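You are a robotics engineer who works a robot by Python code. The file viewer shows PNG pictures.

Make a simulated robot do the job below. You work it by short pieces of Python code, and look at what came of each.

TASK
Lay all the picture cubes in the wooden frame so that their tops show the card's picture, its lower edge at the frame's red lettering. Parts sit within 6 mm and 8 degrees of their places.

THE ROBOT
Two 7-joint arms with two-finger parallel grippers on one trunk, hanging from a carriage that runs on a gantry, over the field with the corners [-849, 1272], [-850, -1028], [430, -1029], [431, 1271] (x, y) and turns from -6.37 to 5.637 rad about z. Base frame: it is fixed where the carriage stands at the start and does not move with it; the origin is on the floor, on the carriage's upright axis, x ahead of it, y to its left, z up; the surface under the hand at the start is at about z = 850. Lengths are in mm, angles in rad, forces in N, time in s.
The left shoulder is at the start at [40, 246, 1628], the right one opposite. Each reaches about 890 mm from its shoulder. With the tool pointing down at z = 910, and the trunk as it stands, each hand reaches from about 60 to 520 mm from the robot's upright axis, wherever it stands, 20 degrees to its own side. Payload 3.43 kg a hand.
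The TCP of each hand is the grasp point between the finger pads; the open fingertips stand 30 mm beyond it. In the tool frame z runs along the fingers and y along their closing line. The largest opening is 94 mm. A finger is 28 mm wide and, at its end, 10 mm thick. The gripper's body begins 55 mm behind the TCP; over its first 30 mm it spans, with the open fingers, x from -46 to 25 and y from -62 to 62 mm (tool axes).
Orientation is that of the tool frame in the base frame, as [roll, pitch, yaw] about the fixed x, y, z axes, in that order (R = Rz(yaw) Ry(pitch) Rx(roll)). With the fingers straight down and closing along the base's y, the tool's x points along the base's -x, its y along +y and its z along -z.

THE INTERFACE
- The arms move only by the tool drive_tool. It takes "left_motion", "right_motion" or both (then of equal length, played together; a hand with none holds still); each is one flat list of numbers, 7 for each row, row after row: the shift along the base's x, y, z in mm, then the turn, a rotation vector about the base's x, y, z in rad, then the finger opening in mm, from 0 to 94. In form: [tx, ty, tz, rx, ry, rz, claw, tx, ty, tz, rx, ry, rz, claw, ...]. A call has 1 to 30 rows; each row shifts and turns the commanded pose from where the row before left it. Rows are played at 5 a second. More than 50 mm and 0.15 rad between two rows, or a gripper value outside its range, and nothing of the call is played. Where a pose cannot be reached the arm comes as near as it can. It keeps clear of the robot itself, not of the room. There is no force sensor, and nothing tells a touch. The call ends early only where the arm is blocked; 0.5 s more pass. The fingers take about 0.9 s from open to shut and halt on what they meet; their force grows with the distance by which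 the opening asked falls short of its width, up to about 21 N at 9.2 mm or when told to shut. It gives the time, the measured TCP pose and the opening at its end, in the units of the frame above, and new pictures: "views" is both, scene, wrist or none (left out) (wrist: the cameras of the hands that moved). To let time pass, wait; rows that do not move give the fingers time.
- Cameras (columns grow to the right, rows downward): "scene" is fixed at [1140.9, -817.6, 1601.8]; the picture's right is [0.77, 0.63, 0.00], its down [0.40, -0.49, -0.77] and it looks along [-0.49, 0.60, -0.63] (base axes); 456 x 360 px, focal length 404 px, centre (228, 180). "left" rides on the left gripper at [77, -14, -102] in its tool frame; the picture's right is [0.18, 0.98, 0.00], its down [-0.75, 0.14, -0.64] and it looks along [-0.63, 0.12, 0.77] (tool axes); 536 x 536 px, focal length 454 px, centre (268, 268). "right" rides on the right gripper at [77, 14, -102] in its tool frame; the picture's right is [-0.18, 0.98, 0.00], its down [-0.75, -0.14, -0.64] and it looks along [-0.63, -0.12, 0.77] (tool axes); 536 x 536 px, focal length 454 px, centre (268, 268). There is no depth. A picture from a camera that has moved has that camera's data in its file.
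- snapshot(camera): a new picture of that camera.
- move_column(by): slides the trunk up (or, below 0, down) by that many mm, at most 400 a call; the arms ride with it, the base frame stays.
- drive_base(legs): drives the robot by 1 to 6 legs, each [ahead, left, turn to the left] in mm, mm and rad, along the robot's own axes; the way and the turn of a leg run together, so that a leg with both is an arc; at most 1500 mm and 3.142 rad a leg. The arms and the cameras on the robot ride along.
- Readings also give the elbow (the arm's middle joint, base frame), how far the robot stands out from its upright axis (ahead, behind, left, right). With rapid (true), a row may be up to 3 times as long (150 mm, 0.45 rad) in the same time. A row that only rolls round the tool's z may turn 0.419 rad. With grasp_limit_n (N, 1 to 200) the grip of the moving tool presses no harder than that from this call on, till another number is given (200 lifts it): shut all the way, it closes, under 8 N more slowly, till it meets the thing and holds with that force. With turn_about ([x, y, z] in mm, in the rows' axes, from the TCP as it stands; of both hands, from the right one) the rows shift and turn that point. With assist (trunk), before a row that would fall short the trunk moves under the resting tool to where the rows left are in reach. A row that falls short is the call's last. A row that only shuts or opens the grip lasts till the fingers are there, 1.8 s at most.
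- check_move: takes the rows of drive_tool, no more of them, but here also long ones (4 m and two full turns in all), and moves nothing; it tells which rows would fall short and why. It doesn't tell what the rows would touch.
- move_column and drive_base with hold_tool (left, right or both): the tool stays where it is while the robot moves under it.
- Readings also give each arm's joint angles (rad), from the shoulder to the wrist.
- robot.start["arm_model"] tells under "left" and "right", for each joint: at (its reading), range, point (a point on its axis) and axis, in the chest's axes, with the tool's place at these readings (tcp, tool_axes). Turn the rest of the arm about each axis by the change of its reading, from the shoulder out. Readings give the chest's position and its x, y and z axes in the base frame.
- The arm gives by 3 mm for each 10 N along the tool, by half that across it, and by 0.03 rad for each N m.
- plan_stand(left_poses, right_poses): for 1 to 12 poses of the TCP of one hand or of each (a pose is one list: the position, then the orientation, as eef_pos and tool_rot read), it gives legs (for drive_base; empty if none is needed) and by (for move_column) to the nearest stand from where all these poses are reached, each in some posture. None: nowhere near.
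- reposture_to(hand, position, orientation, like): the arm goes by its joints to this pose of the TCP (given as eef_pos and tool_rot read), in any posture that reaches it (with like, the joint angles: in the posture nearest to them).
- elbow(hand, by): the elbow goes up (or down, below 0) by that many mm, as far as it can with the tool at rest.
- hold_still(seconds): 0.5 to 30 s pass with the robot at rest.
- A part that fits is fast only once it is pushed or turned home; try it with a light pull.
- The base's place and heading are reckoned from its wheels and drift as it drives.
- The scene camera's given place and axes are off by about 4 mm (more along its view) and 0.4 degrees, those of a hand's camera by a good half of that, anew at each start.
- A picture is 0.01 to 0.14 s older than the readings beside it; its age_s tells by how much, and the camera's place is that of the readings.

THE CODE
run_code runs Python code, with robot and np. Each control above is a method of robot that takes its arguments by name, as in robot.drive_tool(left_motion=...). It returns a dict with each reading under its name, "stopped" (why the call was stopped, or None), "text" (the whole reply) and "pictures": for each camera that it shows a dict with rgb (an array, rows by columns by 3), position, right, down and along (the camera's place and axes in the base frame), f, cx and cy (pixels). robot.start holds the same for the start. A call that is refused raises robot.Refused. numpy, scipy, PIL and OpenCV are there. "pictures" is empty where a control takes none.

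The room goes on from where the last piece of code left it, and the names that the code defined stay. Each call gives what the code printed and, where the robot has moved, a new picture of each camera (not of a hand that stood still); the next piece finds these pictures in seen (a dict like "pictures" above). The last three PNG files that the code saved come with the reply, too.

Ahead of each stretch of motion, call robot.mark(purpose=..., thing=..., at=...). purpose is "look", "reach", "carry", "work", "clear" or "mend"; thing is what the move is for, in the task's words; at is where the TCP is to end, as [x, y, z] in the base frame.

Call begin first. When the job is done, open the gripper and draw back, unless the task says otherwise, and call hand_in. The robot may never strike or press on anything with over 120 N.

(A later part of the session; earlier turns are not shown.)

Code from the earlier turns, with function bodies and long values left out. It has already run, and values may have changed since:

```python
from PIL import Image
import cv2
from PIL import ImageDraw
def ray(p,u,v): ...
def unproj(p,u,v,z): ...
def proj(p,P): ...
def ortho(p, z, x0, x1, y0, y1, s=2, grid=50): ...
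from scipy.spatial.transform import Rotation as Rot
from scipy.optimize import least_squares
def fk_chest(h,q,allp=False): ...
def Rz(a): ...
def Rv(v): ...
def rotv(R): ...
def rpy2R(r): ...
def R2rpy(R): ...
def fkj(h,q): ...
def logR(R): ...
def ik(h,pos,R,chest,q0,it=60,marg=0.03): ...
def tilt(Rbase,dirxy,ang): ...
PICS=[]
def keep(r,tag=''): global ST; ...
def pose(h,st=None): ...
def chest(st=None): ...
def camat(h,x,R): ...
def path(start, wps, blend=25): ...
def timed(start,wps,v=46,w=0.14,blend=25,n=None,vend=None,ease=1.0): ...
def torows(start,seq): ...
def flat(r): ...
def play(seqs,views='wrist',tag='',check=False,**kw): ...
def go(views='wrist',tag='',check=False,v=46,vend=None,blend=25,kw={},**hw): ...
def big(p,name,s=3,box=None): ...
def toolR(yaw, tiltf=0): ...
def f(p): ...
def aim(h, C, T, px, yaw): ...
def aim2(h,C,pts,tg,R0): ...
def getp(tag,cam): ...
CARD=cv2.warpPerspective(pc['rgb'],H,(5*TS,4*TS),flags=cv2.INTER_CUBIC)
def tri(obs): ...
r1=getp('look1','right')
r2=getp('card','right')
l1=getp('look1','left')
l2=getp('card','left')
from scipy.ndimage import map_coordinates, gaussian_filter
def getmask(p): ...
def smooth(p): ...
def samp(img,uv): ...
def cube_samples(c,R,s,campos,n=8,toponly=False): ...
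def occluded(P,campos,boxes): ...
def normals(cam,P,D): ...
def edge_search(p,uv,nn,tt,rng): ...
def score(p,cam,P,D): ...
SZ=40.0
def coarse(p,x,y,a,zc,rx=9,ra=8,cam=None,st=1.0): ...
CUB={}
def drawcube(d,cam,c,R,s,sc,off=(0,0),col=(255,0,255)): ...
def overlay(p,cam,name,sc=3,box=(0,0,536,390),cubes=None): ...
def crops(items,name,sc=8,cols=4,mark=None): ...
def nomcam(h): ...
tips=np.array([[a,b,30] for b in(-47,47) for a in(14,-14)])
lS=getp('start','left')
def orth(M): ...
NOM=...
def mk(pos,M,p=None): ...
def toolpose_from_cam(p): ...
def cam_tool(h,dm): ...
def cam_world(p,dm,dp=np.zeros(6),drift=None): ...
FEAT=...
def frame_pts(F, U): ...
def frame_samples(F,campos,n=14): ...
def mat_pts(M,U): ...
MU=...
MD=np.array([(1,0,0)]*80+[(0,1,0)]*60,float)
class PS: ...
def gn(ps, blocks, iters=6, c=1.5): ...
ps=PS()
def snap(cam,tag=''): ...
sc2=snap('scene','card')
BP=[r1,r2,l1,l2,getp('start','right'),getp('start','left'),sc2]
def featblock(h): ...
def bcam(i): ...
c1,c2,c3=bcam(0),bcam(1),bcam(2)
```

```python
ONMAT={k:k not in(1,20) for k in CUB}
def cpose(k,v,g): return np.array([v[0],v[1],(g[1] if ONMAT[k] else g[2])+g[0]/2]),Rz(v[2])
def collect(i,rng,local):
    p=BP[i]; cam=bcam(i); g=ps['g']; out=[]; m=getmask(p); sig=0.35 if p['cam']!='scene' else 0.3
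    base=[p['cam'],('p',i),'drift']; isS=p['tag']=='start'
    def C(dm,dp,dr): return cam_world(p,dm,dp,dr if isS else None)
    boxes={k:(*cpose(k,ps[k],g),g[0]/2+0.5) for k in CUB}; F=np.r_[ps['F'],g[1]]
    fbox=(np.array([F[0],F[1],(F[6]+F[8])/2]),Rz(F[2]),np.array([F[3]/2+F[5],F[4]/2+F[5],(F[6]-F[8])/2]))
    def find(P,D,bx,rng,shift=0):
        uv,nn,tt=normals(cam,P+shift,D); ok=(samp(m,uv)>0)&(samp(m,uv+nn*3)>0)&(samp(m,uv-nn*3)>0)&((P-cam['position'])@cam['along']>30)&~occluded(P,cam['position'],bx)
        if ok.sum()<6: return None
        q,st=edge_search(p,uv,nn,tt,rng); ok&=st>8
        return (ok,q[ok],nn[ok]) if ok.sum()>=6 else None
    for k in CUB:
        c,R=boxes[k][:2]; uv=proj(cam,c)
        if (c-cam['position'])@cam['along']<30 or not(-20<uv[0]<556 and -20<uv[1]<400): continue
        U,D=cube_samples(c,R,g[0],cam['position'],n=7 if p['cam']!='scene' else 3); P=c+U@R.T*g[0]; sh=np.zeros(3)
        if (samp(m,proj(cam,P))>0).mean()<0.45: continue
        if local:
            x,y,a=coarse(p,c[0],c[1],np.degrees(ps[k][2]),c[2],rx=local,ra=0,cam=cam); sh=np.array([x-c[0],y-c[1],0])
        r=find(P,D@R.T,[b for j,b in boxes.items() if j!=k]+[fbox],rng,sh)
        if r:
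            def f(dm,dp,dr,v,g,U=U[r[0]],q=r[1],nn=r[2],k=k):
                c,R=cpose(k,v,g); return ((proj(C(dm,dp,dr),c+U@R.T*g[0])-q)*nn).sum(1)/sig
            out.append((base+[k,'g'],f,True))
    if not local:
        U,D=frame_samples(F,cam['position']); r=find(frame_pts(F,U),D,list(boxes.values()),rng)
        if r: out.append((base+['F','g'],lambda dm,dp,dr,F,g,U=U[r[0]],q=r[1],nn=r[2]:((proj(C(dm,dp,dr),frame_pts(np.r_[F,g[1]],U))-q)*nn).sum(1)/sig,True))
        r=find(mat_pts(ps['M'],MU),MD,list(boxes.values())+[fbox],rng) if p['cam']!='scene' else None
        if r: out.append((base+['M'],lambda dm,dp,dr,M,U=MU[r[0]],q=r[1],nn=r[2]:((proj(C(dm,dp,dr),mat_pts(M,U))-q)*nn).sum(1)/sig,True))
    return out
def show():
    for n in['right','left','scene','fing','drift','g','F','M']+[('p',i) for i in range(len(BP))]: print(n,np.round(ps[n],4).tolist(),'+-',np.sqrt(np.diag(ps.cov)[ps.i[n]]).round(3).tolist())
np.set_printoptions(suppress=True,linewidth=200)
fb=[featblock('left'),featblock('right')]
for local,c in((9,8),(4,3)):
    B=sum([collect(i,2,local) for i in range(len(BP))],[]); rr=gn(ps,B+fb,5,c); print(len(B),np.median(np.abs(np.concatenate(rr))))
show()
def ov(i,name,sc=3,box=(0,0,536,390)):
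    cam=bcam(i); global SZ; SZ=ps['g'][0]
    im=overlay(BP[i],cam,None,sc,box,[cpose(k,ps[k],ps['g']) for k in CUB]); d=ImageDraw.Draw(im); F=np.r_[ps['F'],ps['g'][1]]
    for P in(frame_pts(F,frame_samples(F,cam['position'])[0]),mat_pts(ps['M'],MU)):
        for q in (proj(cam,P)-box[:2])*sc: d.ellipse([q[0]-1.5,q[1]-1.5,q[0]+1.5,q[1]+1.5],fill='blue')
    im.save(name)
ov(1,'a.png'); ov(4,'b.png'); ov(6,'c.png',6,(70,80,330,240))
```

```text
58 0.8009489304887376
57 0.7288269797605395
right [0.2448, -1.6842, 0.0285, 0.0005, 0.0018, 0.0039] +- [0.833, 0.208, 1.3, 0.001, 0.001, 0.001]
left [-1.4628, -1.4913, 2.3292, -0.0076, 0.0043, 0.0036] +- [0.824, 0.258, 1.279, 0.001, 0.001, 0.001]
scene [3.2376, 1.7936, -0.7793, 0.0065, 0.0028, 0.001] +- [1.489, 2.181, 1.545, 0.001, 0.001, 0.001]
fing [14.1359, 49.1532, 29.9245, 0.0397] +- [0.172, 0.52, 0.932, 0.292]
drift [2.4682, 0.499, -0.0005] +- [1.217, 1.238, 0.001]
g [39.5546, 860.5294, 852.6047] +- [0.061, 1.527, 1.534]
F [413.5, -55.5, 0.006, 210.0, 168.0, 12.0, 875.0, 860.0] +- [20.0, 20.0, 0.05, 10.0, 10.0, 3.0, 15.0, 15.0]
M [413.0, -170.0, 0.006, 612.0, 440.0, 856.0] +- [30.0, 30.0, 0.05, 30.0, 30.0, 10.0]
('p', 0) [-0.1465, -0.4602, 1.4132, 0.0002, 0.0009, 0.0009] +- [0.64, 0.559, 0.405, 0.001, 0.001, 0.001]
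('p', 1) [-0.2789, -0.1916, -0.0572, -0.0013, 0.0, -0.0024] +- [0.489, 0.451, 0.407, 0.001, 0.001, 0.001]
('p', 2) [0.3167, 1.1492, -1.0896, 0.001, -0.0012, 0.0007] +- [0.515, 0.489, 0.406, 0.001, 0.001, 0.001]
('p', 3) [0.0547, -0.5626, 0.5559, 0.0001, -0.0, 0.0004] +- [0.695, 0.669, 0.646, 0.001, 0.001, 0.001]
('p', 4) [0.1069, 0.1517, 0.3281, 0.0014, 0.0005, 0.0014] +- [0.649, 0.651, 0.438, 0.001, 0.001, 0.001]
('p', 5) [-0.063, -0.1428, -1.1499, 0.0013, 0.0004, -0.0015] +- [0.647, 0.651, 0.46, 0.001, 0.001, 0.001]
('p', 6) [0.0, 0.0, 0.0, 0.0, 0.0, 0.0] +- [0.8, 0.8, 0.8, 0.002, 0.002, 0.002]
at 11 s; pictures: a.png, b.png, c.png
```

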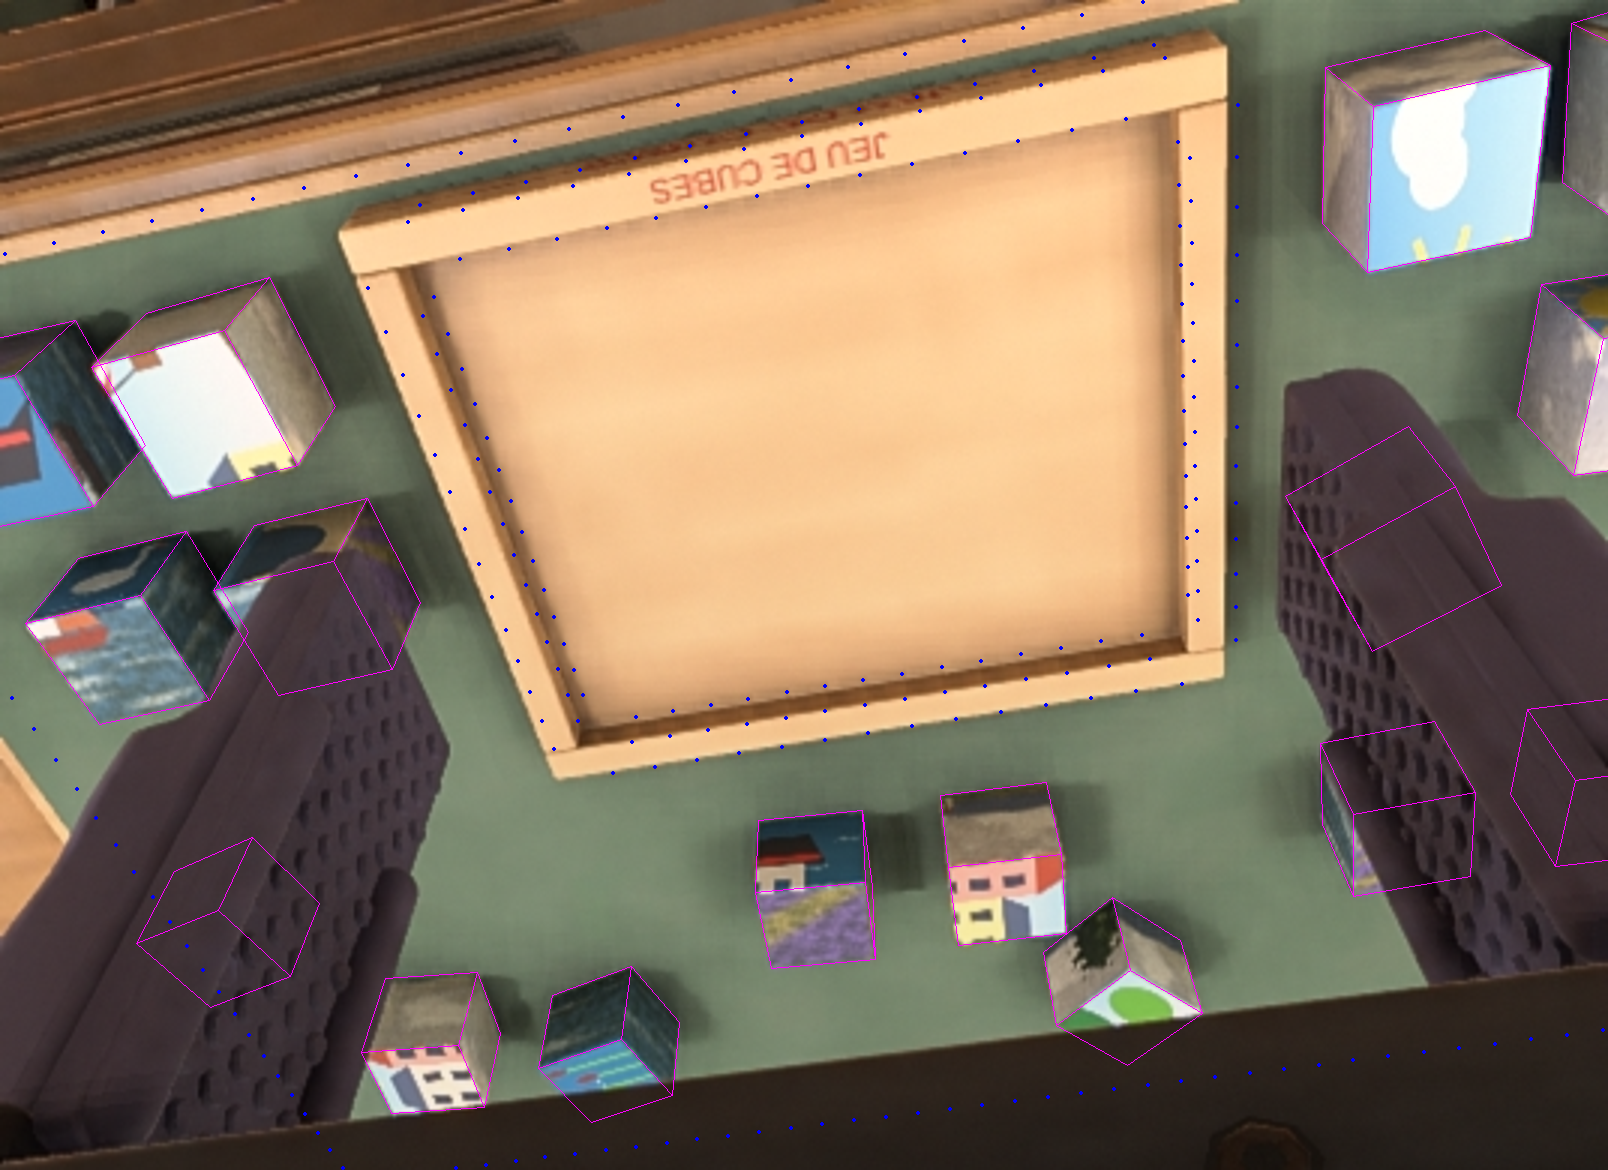

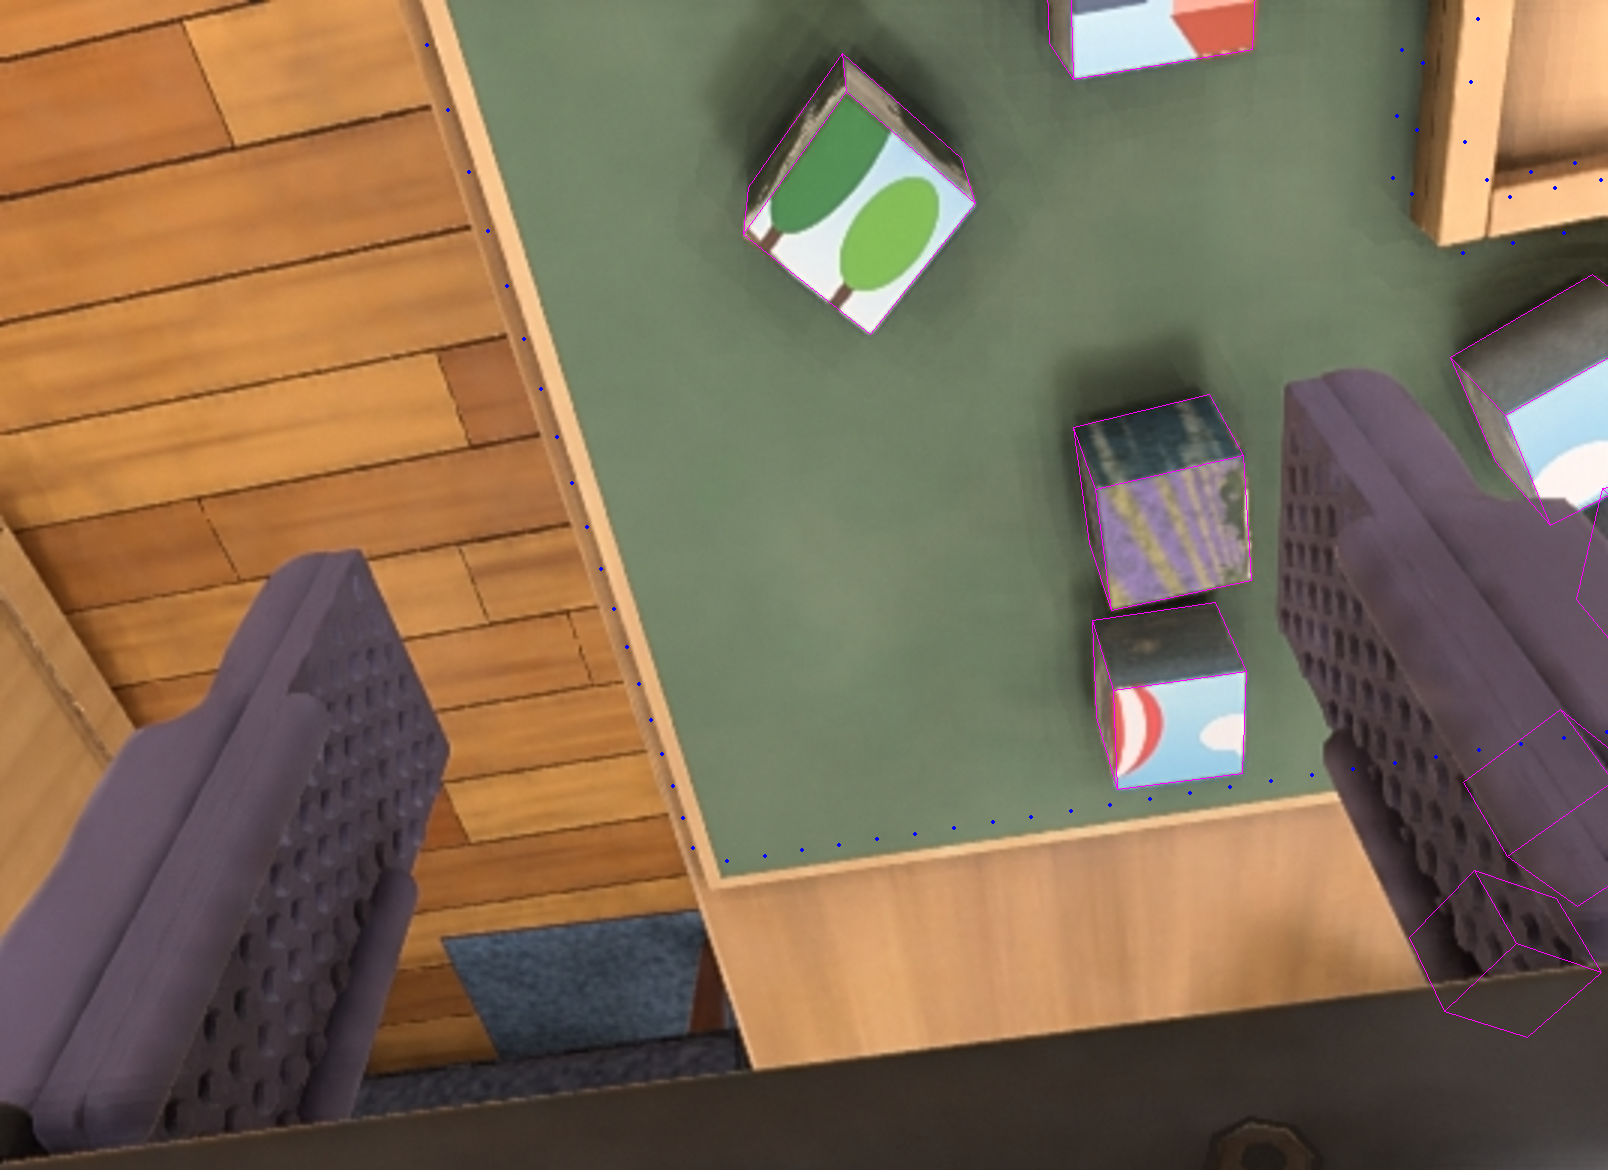

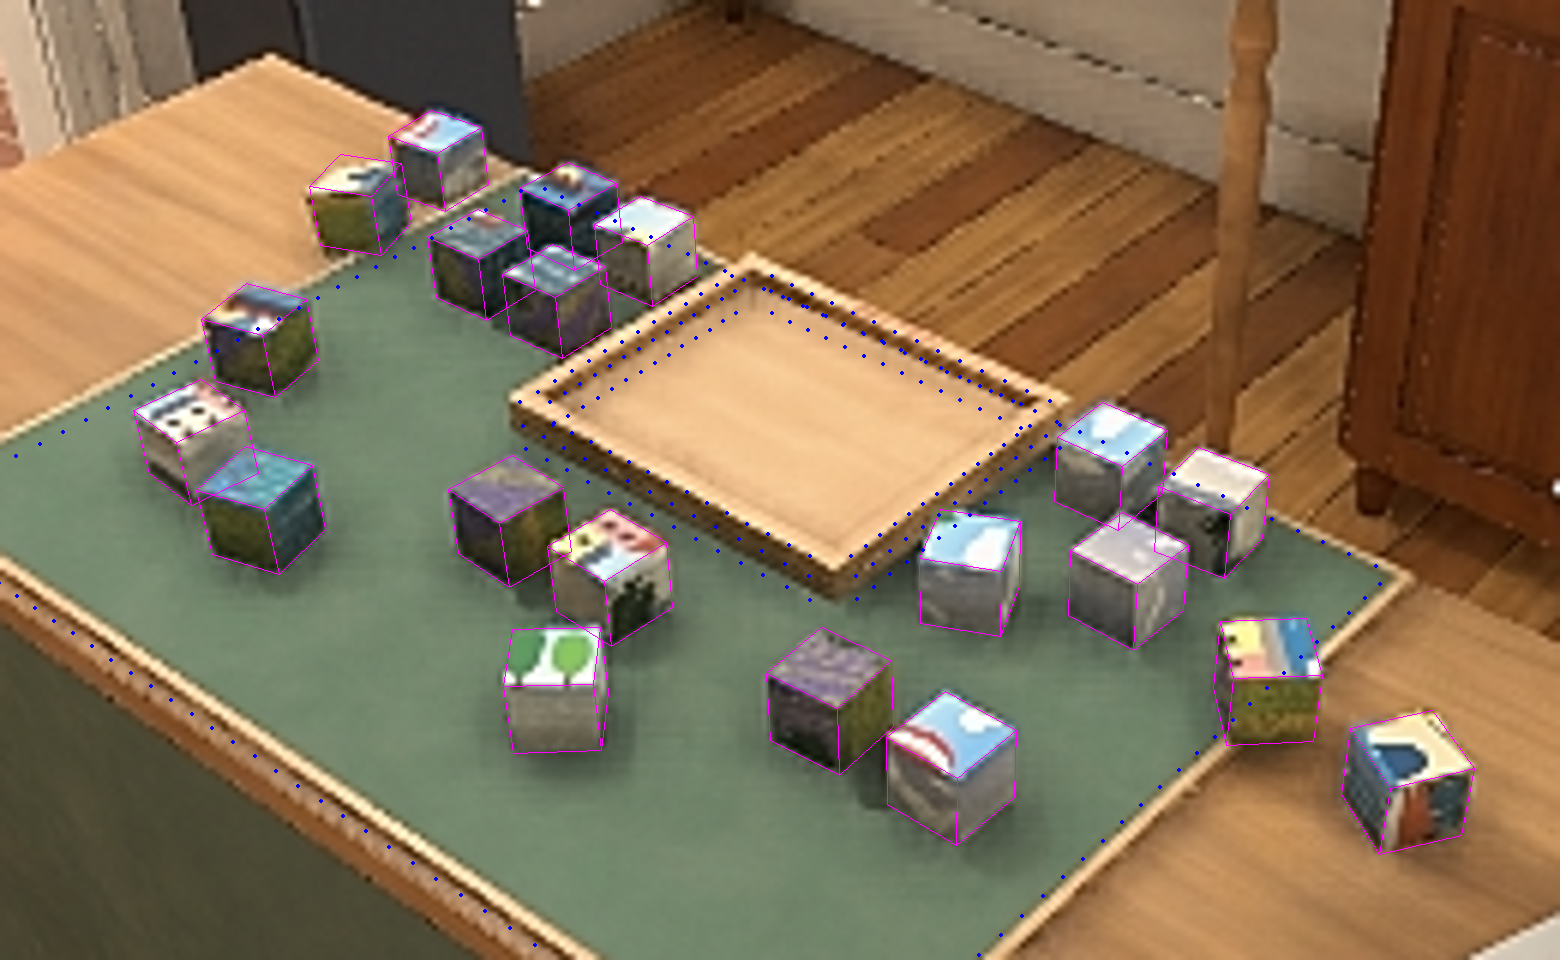

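```python
c2,c4,cs=bcam(1),bcam(4),bcam(6)
Xa=tri([(c2,1224/3,676/3),(c4,1439/3,245/3)]); print(Xa, tri([(c2,1224/3,676/3),(cs,70+836/6,80+570/6)]), tri([(c2,557/3,778/3),(cs,70+510/6,80+403/6)]))
zr=882
cc=np.array([unproj(c2,u/3,v/3,zr) for u,v in[(339,233),(1227,46),(1224,676),(557,778)]]); print(cc)
ps.x[ps.i['F']]=ps.m[ps.i['F']]=[cc[:,0].mean(),cc[:,1].mean(),0.004,206,165,11.8,zr,866]
m1=unproj(bcam(0),521/3,88/3,860); m2=unproj(bcam(2),1060/3,77/3,860); m3=unproj(c4,240,291,860); print(m1,m2,m3)
ps.x[ps.i['M']]=ps.m[ps.i['M']]=[(m1[0]+m2[0])/2+0.5,(m2[1]+m3[1])/2-1,0.003,m2[0]-m1[0],m2[1]-m3[1],860]
def cpose(k,v,g):
    if len(v)==6: return np.array([v[0],v[1],v[3]]),Rv([v[4],v[5],0])@Rz(v[2])
    return np.array([v[0],v[1],(g[1] if ONMAT[k] else g[2])+g[0]/2]),Rz(v[2])
ps.add(2,np.r_[ps[2][:2]+[-1,2],np.radians(23),877,0,-0.17],[30,30,.3,10,.3,.3]); ps.add(19,np.r_[ps[19],880,0,0],[30,30,.3,10,.3,.3])
for rng,c in((5,5),(3,3),(2,2),(1.5,1.5)):
    B=sum([collect(i,rng if BP[i]['cam']!='scene' else 1.5,0) for i in range(len(BP))],[]); rr=gn(ps,B+fb,4,c); print(len(B),np.median(np.abs(np.concatenate(rr))))
show()
for k in CUB: print(k,ps[k].round(3),round(np.degrees(ps[k][2]),1))
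ov(1,'a.png'); ov(0,'b.png'); ov(2,'c.png')
```

```text
(array([ 525.4, -145.3,  881.6]), [[-0.3, -0.0], [-0.0, 0.4]]) (array([ 525.8, -145.3,  881.6]), [[0.1, -0.1], [-0.1, -0.0]]) (array([ 297.2, -146.1,  879.6]), [[0.8, -0.8], [-0.3, -0.2]])
[[ 296.84780317   42.33658578  882.        ]
 [ 525.71628863   42.57064552  882.        ]
 [ 525.61102518 -145.12572139  882.        ]
 [ 296.92187494 -145.2433103   882.        ]]
[ 96.81793824  47.18558152 860.        ] [725.2994188   47.01517778 860.        ] [ 721.99028658 -380.27321236  860.        ]
67 0.7685024294808644
67 0.6633154805549781
67 0.578311794376849
67 0.5417769146838989
right [0.2429, -1.7671, 0.2042, 0.0002, 0.001, 0.0043] +- [0.817, 0.202, 1.255, 0.001, 0.001, 0.001]
left [-1.42, -1.2638, 2.4634, -0.0059, 0.0032, 0.0037] +- [0.81, 0.251, 1.236, 0.001, 0.001, 0.001]
scene [1.7262, 2.1384, 1.0157, 0.0055, 0.0017, 0.0005] +- [1.479, 2.1, 1.526, 0.001, 0.001, 0.001]
fing [14.125, 49.0872, 29.859, 0.0273] +- [0.17, 0.509, 0.93, 0.292]
drift [1.7621, 0.8168, -0.0004] +- [1.195, 1.21, 0.001]
g [39.5355, 861.0364, 852.8235] +- [0.061, 1.462, 1.47]
F [410.6785, -51.8191, -0.0007, 206.3585, 165.2128, 11.5286, 882.1296, 871.4201] +- [0.485, 0.994, 0.001, 0.321, 0.262, 0.048, 1.448, 1.461]
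M [410.3775, -166.6724, -0.0005, 627.5003, 427.4034, 860.9301] +- [0.54, 1.071, 0.001, 0.971, 0.659, 1.501]
('p', 0) [0.0203, -0.4143, 1.2928, 0.0001, 0.001, 0.0002] +- [0.635, 0.558, 0.403, 0.001, 0.001, 0.001]
('p', 1) [-0.5716, -0.3903, 0.2713, -0.0003, -0.0001, -0.0021] +- [0.483, 0.452, 0.395, 0.001, 0.001, 0.001]
('p', 2) [0.5173, 1.1847, -1.0494, 0.0009, -0.0002, 0.0009] +- [0.515, 0.491, 0.398, 0.001, 0.001, 0.001]
('p', 3) [0.0103, -0.4481, 0.3262, 0.0, -0.0001, 0.0004] +- [0.694, 0.671, 0.659, 0.001, 0.001, 0.001]
('p', 4) [0.1674, 0.0464, 0.0591, 0.0006, -0.0005, 0.0012] +- [0.641, 0.649, 0.431, 0.001, 0.001, 0.001]
('p', 5) [-0.1361, -0.0319, -0.9315, 0.0007, 0.0003, -0.0014] +- [0.638, 0.649, 0.453, 0.001, 0.001, 0.001]
('p', 6) [0.0, 0.0, 0.0, 0.0, 0.0, 0.0] +- [0.8, 0.8, 0.8, 0.002, 0.002, 0.002]
1 [62.142 12.02   0.123] 7.0
2 [ 76.985 -62.165   0.402 874.251  -0.048  -0.231] 23.0
3 [183.961 -61.779   0.059] 3.4
4 [184.021   8.252   0.015] 0.9
5 [245.744 -61.756   0.061] 3.5
6 [245.779   8.214   0.063] 3.6
7 [ 150.797 -191.866    0.274] 15.7
8 [ 202.269 -273.293   -0.086] -4.9
9 [ 274.562 -288.611    0.286] 16.4
10 [ 375.771 -216.554   -0.058] -3.3
11 [ 445.571 -216.657   -0.033] -1.9
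12 [ 485.372 -289.448    0.726] 41.6
13 [ 585.374 -216.796    0.069] 4.0
14 [ 655.05  -216.465   -0.015] -0.8
15 [ 575.484 -104.707    0.439] 25.2
16 [575.5     8.028   0.03 ] 1.7
17 [637.305 -61.816  -0.031] -1.8
18 [637.422   7.874   0.096] 5.5
19 [729.157 -80.842   0.76  880.836  -0.017  -0.005] 43.6
20 [808.54  -90.082   0.997] 57.1
at 11 s; pictures: a.png, b.png, c.png
```

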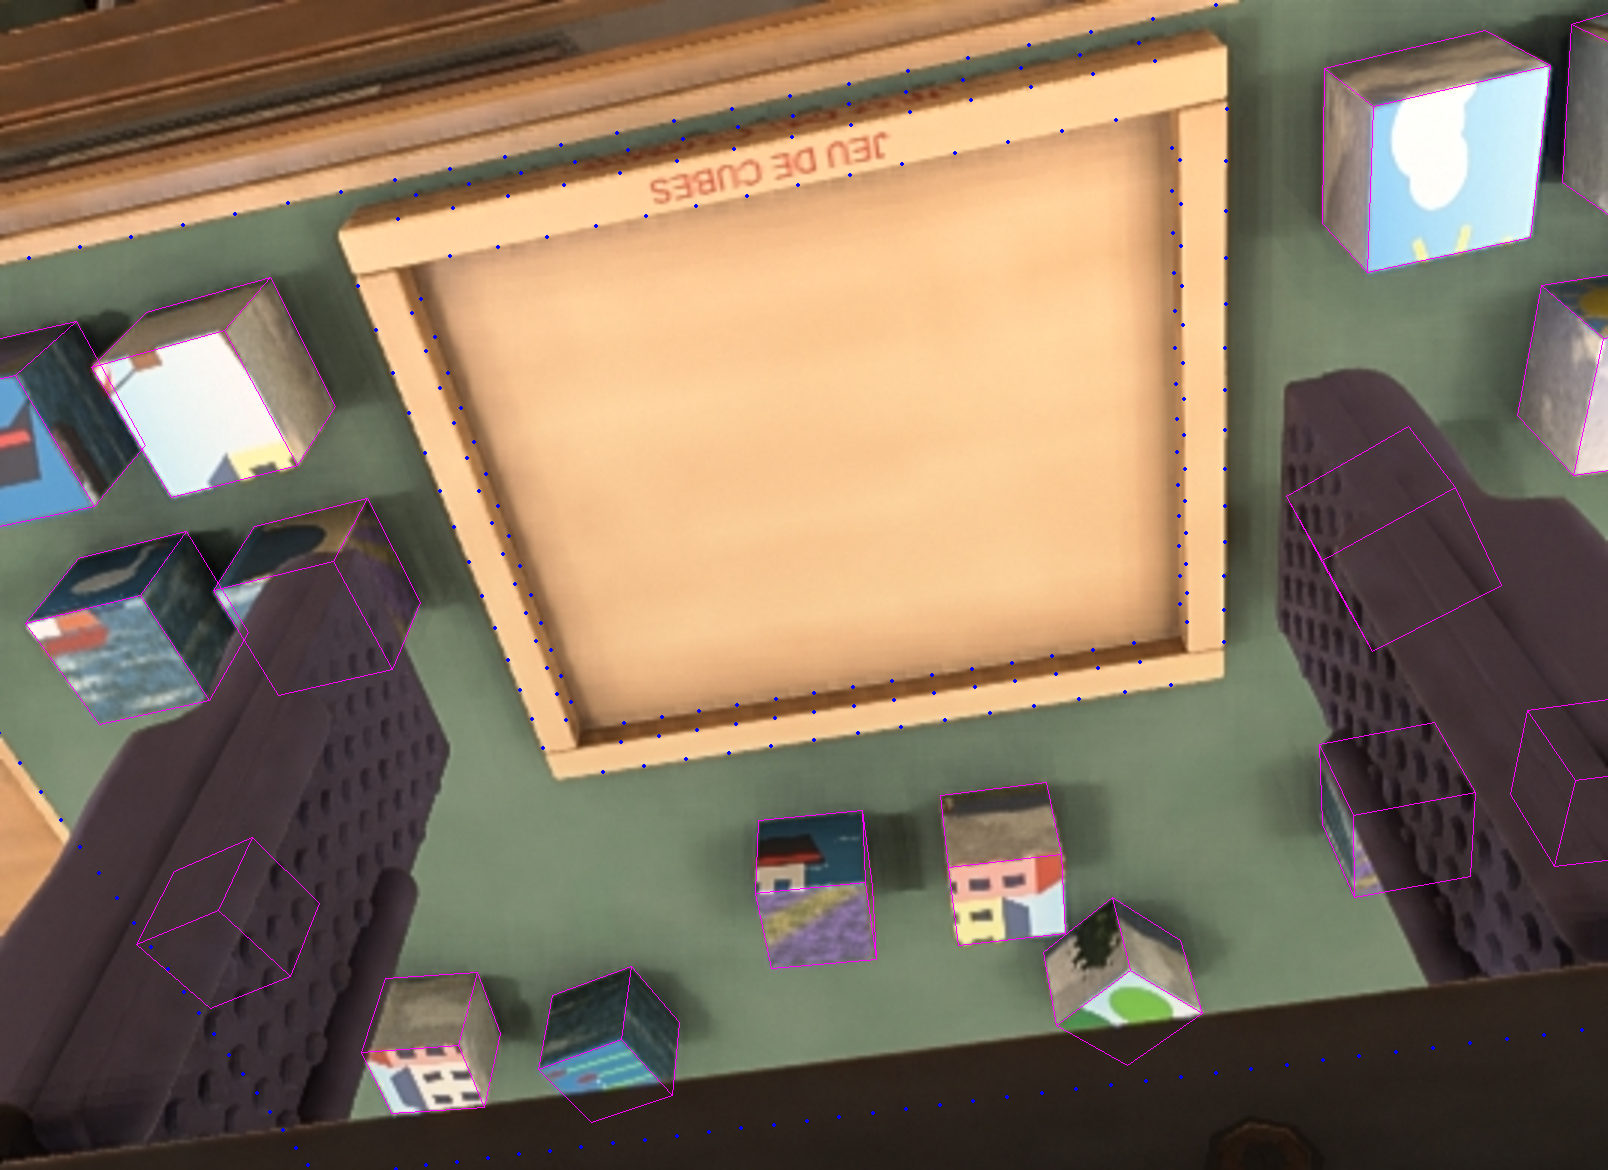

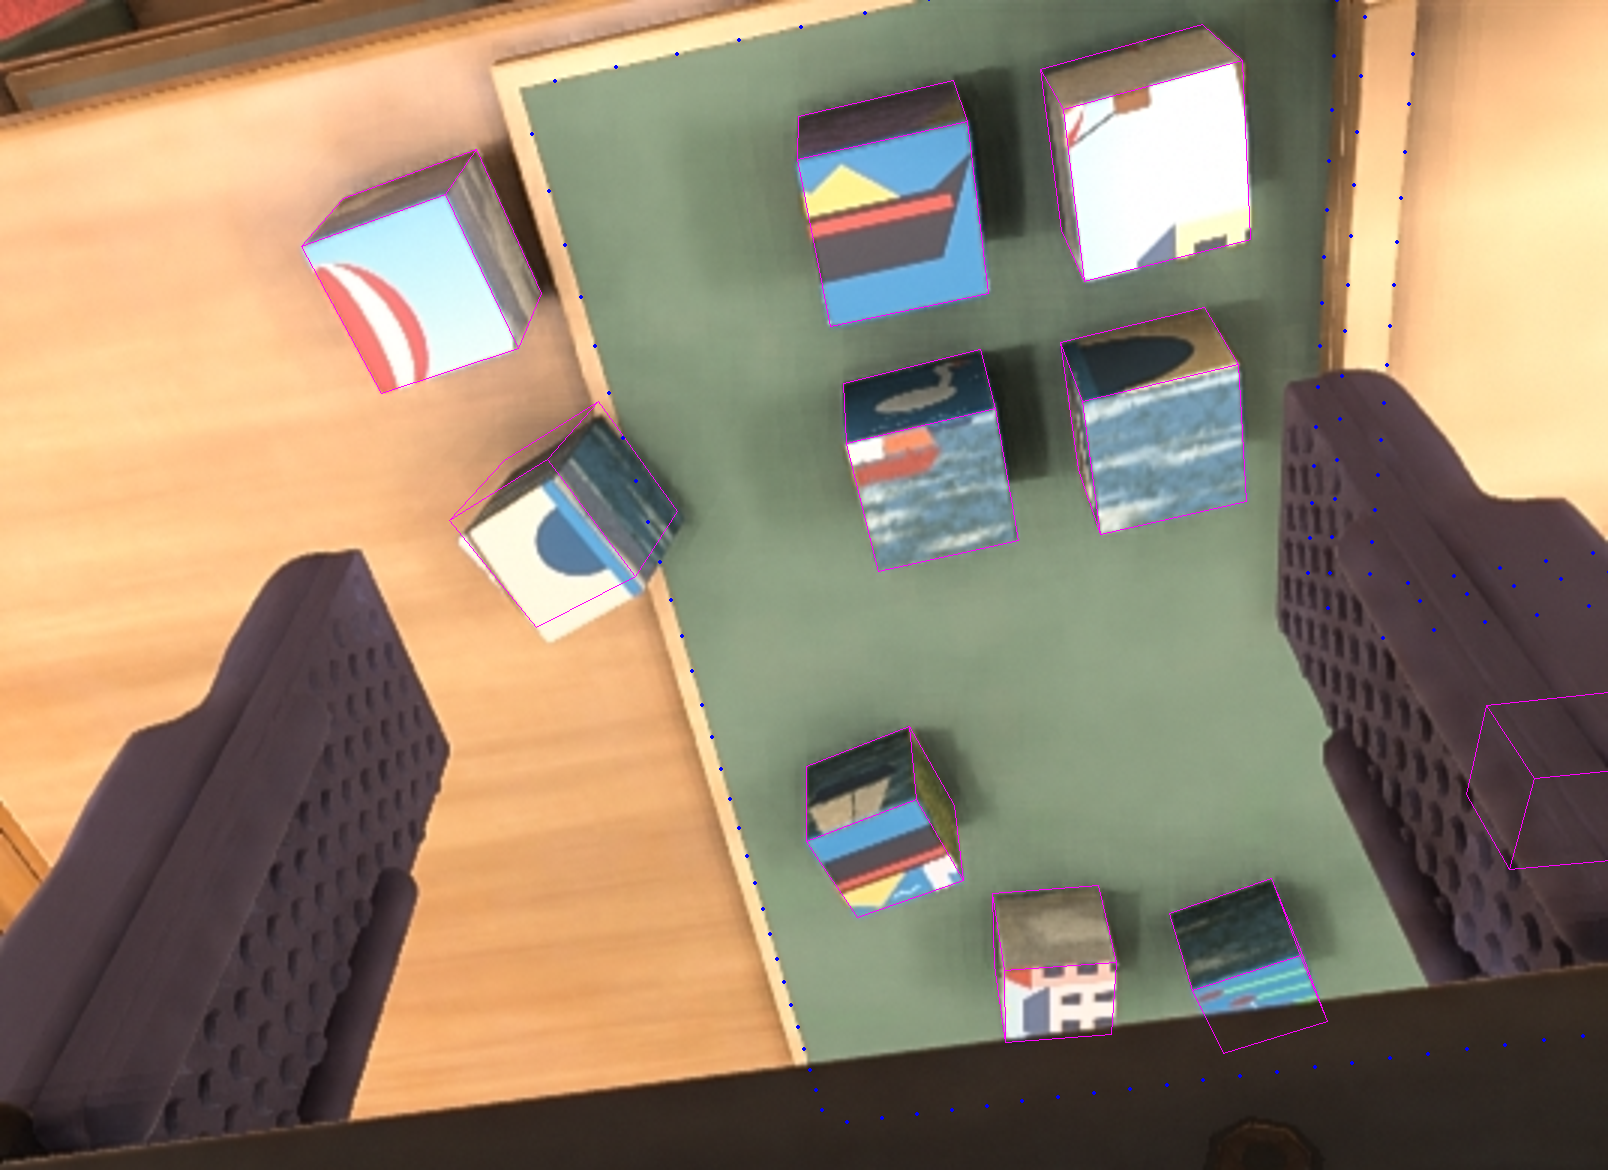

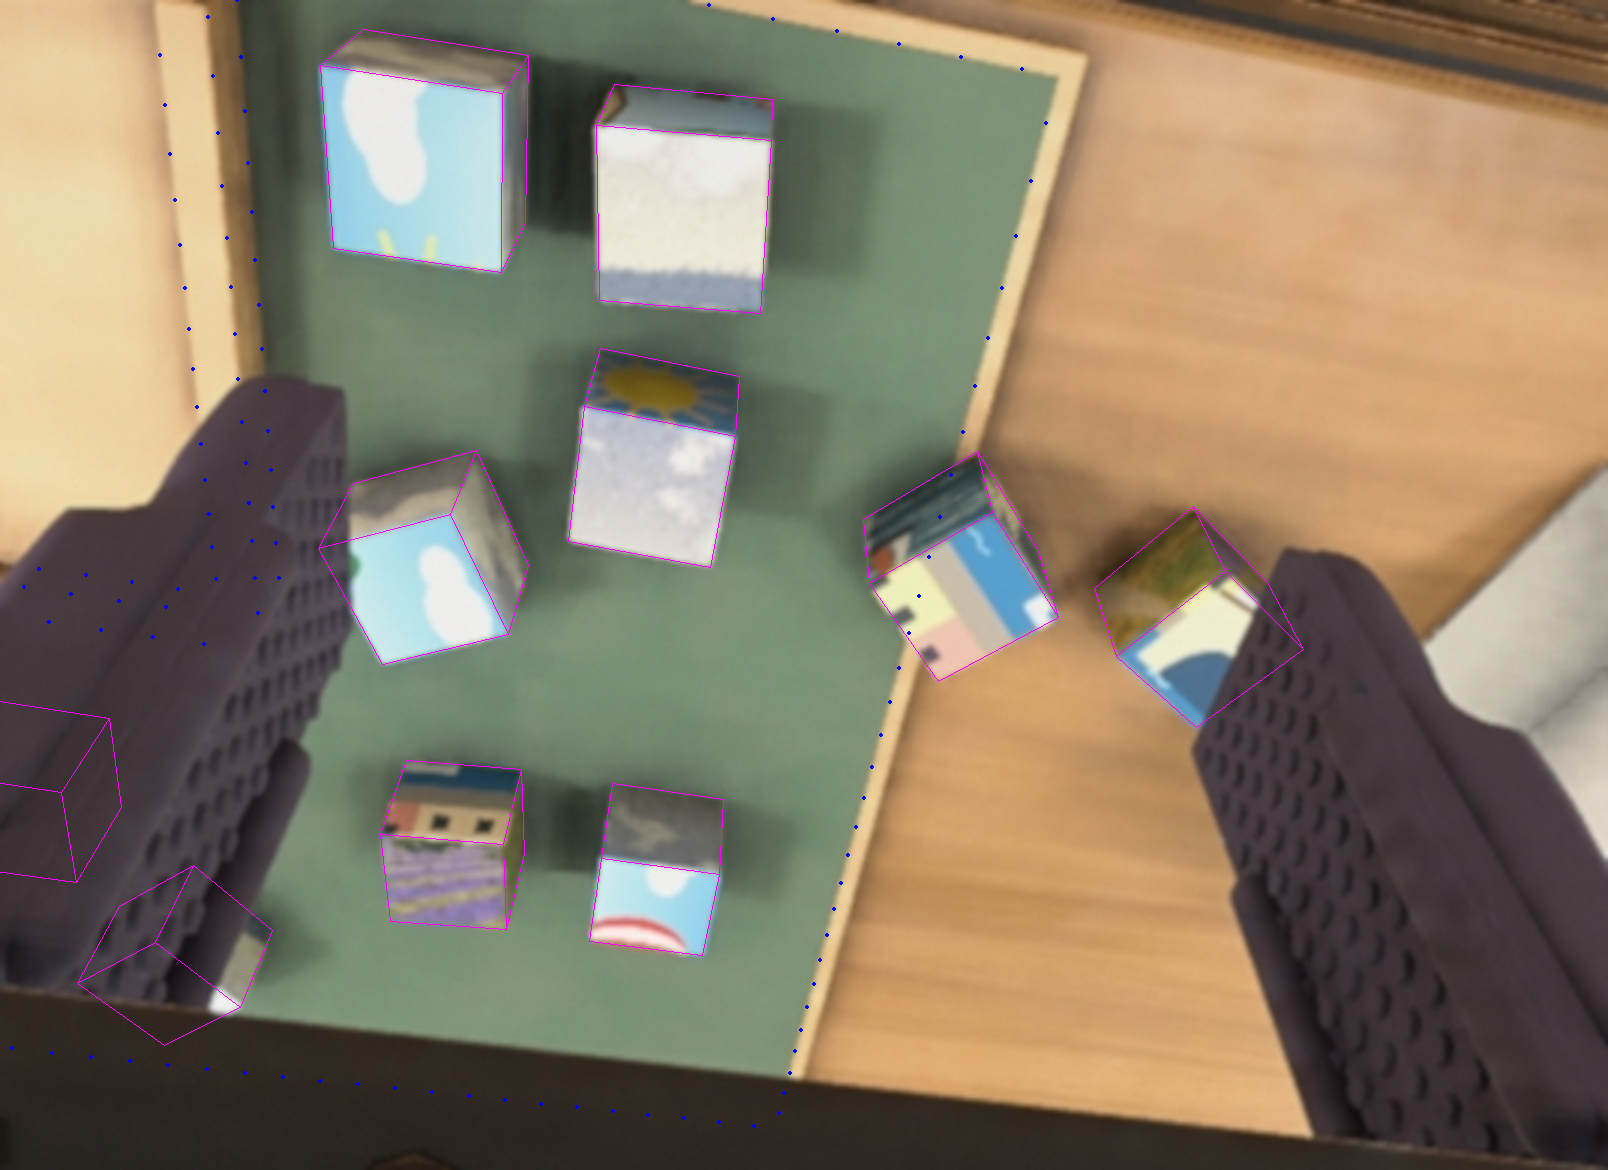

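```python
cam0=bcam(0)
# cube 2 from its corners in the picture
cu=np.array([(459,541),(549,641),(642,593),(547,484),(598,417),(683,520)])/3
U2=np.array([(-1,1,1),(-1,-1,1),(1,-1,1),(1,1,1),(1,1,-1),(1,-1,-1)])*0.5*39.5
s=least_squares(lambda v:np.r_[(proj(cam0,np.array([v[0],v[1],v[3]])+U2@(Rv([v[4],v[5],0])@Rz(v[2])).T)-cu).ravel(),(v[3]-877.5)*0.5],ps[2]); print(s.x,s.fun.round(1))
ps.x[ps.i[2]]=s.x
SZ=39.5
CW={k:list(cpose(k,ps[k],ps['g'])) for k in CUB}   # centre, axes
def face_img(p,cam,c,n,up,N=60,s=None):
    s=s or SZ; rt=np.cross(up,n); t=(np.arange(N)+.5)/N-.5
    P=c+n*s/2+rt*t[None,:,None]*s-up*t[:,None,None]*s; uv=proj(cam,P)
    return samp(p['rgb'].astype(np.float32),uv),samp(getmask(p),uv)>0
TL={(r,c):cv2.resize(CARD[r*200:r*200+200,c*200:c*200+200],(60,60),interpolation=cv2.INTER_AREA).astype(np.float32) for r in range(4) for c in range(5)}
TM=np.ones((800,1000),np.uint8); cv2.fillPoly(TM,[np.int32([(0,0),(48,0),(112,155),(0,410)])],0)
TMk={(r,c):cv2.resize(TM[r*200:r*200+200,c*200:c*200+200],(60,60),interpolation=cv2.INTER_NEAREST)>0 for r,c in TL}
view={1:0,2:0,3:0,4:0,5:0,6:1,7:0,8:1,9:1,10:1,11:1,12:4,13:2,14:2,15:2,16:2,17:2,18:2,19:2,20:3}
FLIP=[3,5,10,13,17,18]; FACE={}; sheet=Image.new('RGB',(5*244,4*124),'white')
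def ncc(a,b,m):
    m=m.copy(); m[:3]=m[-3:]=False; m[:,:3]=m[:,-3:]=False
    a=a[m]-a[m].mean(0); b=b[m]-b[m].mean(0); return (a*b).sum()/np.sqrt((a*a).sum()*(b*b).sum())
for k in CUB:
    c,R=CW[k]; nl=np.array([0,1,0.]) if k in FLIP else np.array([0,0,1.]); res=[]
    for j in range(4):
        ul=Rv(nl*j*np.pi/2)@np.array([1,0,0.]); im,m=face_img(BP[view[k]],bcam(view[k]),c,R@nl,R@ul)
        for t in TL: res.append((ncc(im,gaussian_filter(TL[t],(1,1,0)),m&TMk[t]),t,j,ul.round(),im))
    res.sort(key=lambda a:-a[0]); sc_,t,j,ul,im=res[0]; FACE[k]=dict(t=t,n=nl,up=ul)
    print(k,t,'up',(R@ul).round(2),round(float(sc_),2),'next',res[1][1:3],round(float(res[1][0]),2))
    sheet.paste(Image.fromarray(np.uint8(np.clip(np.hstack([TL[t],im]),0,255))).resize((240,120),Image.BICUBIC),(t[1]*244,t[0]*124))
    ImageDraw.Draw(sheet).text((t[1]*244+124,t[0]*124+2),str(k),fill='magenta')
print(len({f['t'] for f in FACE.values()})); sheet.save('match.png')
```

```text
[ 77.94354463 -66.28176052   0.44677898 876.23018536   0.02096632  -0.25715466] [-0.9  0.6 -0.2  0.8 -0.2 -0.1  0.4 -0.1  0.5 -0.8  0.5 -0.2 -0.6]
1 (0, 3) up [-0.12  0.99  0.  ] 0.9 next ((1, 2), 1) 0.35
2 (2, 4) up [-0.87 -0.43 -0.24] 0.95 next ((2, 2), 2) 0.64
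3 (3, 3) up [ 0.  0. -1.] 0.86 next ((0, 1), 3) 0.47
4 (3, 2) up [-0.02  1.    0.  ] 0.96 next ((3, 1), 1) 0.58
5 (2, 3) up [1.   0.06 0.  ] 0.88 next ((2, 2), 0) 0.49
6 (1, 2) up [-1.   -0.06  0.  ] 0.9 next ((3, 1), 0) 0.28
7 (3, 1) up [ 0.27 -0.96  0.  ] 0.96 next ((3, 0), 3) 0.6
8 (1, 0) up [-1.    0.09  0.  ] 0.92 next ((2, 4), 0) 0.35
9 (3, 4) up [-0.96 -0.28  0.  ] 0.78 next ((3, 0), 3) 0.35
10 (3, 0) up [0. 0. 1.] 0.95 next ((0, 4), 3) 0.51
11 (1, 1) up [ 1.   -0.03  0.  ] 0.94 next ((1, 4), 0) 0.29
12 (1, 4) up [-0.66  0.75  0.  ] 0.98 next ((3, 1), 3) 0.27
13 (2, 0) up [0. 0. 1.] 0.9 next ((0, 4), 3) 0.49
14 (0, 2) up [ 1.   -0.01  0.  ] 0.96 next ((2, 4), 2) 0.28
15 (0, 4) up [0.91 0.43 0.  ] 0.92 next ((0, 1), 0) 0.54
16 (0, 1) up [-1.   -0.03  0.  ] 0.93 next ((3, 3), 0) 0.37
17 (0, 0) up [0. 0. 1.] 0.74 next ((0, 0), 0) 0.55
18 (1, 3) up [1.  0.1 0. ] 0.64 next ((0, 4), 3) 0.48
19 (2, 1) up [-0.72 -0.69  0.01] 0.96 next ((2, 2), 2) 0.53
20 (2, 2) up [0.54 0.84 0.  ] 0.99 next ((2, 4), 0) 0.73
20
at 11 s; pictures: match.png
```

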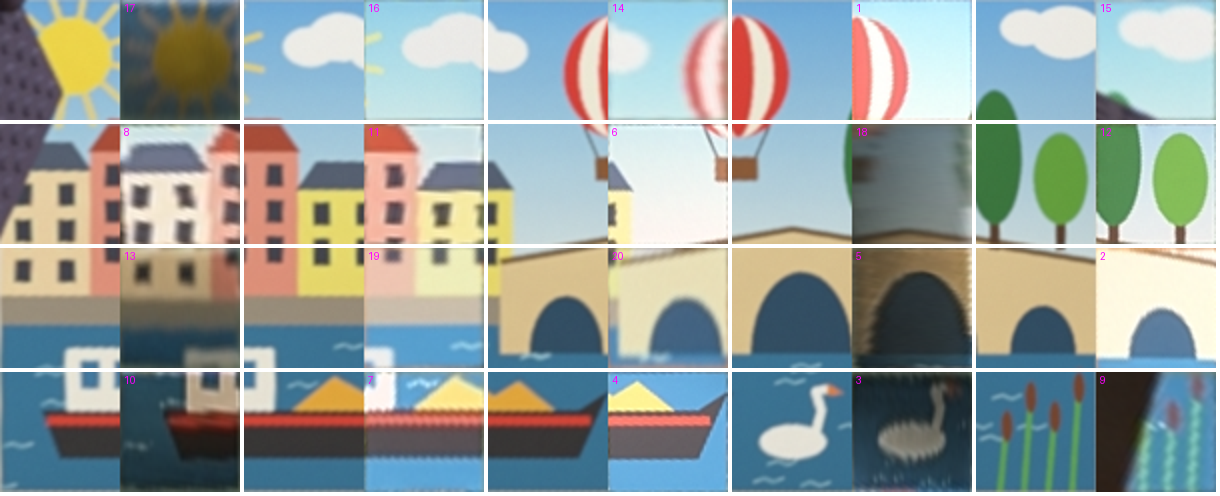

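```python
import time
FR=ps['F'].copy(); ZM=ps['g'][1]; ZF=870.0
def slot(t,pitch=41.2): return np.array([FR[0]+(2-t[1])*pitch,FR[1]+(t[0]-1.5)*pitch,ZF+SZ/2])
def goalR(k):
    f=FACE[k]; A=np.array([f['up'],f['n'],np.cross(f['up'],f['n'])]).T
    B=np.array([[0,-1,0],[0,0,1.],np.cross([0,-1,0],[0,0,1.])]).T
    return Rz(FR[2])@B@A.T
def flipgrasp(a,camup,back=10):
    d=np.array([0,-np.sin(a),-np.cos(a)]); x=np.array([0,np.cos(a),-np.sin(a)])*(-1 if camup else 1)
    return -d*(30+back),np.array([x,np.cross(d,x),d]).T
SEEDS={'left':[np.array(q) for q in([0.35,-0.1,-0.3,1.45,0,-1.8,0.27],[-0.3,0.5,-0.9,1.5,0,-1,1.0],[0,0.3,0.5,1.0,0,-1,-2.0],[0,0.3,-0.5,1.0,0,-1,2.2])]}
SEEDS['right']=SEEDS['left']
def bestik(h,x,R,ch):
    b=(-1,None)
    for q0 in SEEDS[h]:
        q,e,er,mg=ik(h,x,R,ch,q0,it=40)
        if e<1 and er<0.01 and mg>b[0]: b=(mg,q)
        if b[0]>0.15: break
    return b
t0=time.time(); cp,cR=chest()
for k in FLIP:
    for h in('left','right'):
        for a,cu_ in((40,False),(45,False),(50,True),(60,True)):
            gp,gR=flipgrasp(np.radians(a),cu_); c,R=CW[k]; G=goalR(k); s=slot(FACE[k]['t']); out=[]
            for dz in(0,60,120):
                ch=(cp-[0,0,dz],cR)
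                out.append('%5.2f/%5.2f'%(bestik(h,c+R@gp,R@gR,ch)[0],bestik(h,s+G@gp,G@gR,ch)[0]))
            if any('-1' not in o for o in out): print(k,h,a,cu_,out)
print(time.time()-t0)
```

```text
3 right 40 False [' 0.71/ 0.38', ' 0.67/ 0.30', ' 0.64/ 0.16']
3 right 45 False [' 0.72/ 0.41', ' 0.68/ 0.31', ' 0.66/ 0.21']
3 right 50 True [' 0.64/ 0.45', ' 0.53/ 0.33', ' 0.43/ 0.31']
3 right 60 True [' 0.59/ 0.58', ' 0.54/ 0.38', ' 0.44/ 0.30']
5 left 45 False ['-1.00/-1.00', ' 0.03/-1.00', ' 0.10/ 0.04']
5 left 50 True ['-1.00/-1.00', '-1.00/-1.00', ' 0.03/ 0.03']
5 right 40 False [' 0.80/ 0.29', ' 0.74/ 0.22', ' 0.64/ 0.23']
5 right 45 False [' 0.76/ 0.29', ' 0.70/ 0.25', ' 0.58/ 0.23']
5 right 50 True [' 0.61/ 0.49', ' 0.49/ 0.42', ' 0.35/ 0.38']
5 right 60 True [' 0.52/ 0.54', ' 0.24/ 0.53', ' 0.36/ 0.39']
10 left 40 False [' 0.30/ 0.20', ' 0.46/ 0.09', ' 0.57/-1.00']
10 left 45 False [' 0.25/ 0.21', ' 0.43/ 0.12', ' 0.54/-1.00']
10 left 50 True [' 0.25/ 0.31', ' 0.19/ 0.14', ' 0.19/-1.00']
10 left 60 True ['-1.00/ 0.38', ' 0.32/ 0.22', ' 0.37/ 0.09']
10 right 50 True [' 0.36/-1.00', ' 0.53/ 0.04', ' 0.17/ 0.03']
10 right 60 True [' 0.15/ 0.08', ' 0.37/ 0.11', ' 0.34/ 0.09']
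13 left 40 False [' 0.66/-1.00', ' 0.76/ 0.26', ' 0.83/-1.00']
13 left 45 False [' 0.64/ 0.20', ' 0.77/ 0.16', ' 0.79/-1.00']
13 left 50 True [' 0.57/ 0.30', ' 0.55/ 0.15', ' 0.47/-1.00']
13 left 60 True [' 0.52/ 0.38', ' 0.55/ 0.21', ' 0.49/ 0.07']
17 left 40 False [' 0.72/-1.00', ' 0.68/-1.00', ' 0.64/ 0.11']
17 left 45 False [' 0.73/-1.00', ' 0.69/ 0.18', ' 0.66/-1.00']
17 left 50 True [' 0.65/-1.00', ' 0.54/ 0.27', ' 0.44/-1.00']
17 left 60 True [' 0.57/ 0.31', ' 0.54/ 0.26', ' 0.44/ 0.06']
18 left 45 False [' 0.61/-1.00', ' 0.48/-1.00', ' 0.38/ 0.04']
18 left 50 True [' 0.54/-1.00', ' 0.47/-1.00', ' 0.40/ 0.07']
18 left 60 True [' 0.47/-1.00', ' 0.42/ 0.08', ' 0.36/ 0.13']
9.979912281036377
at 11 s; pictures: none, as the robot has not moved
```

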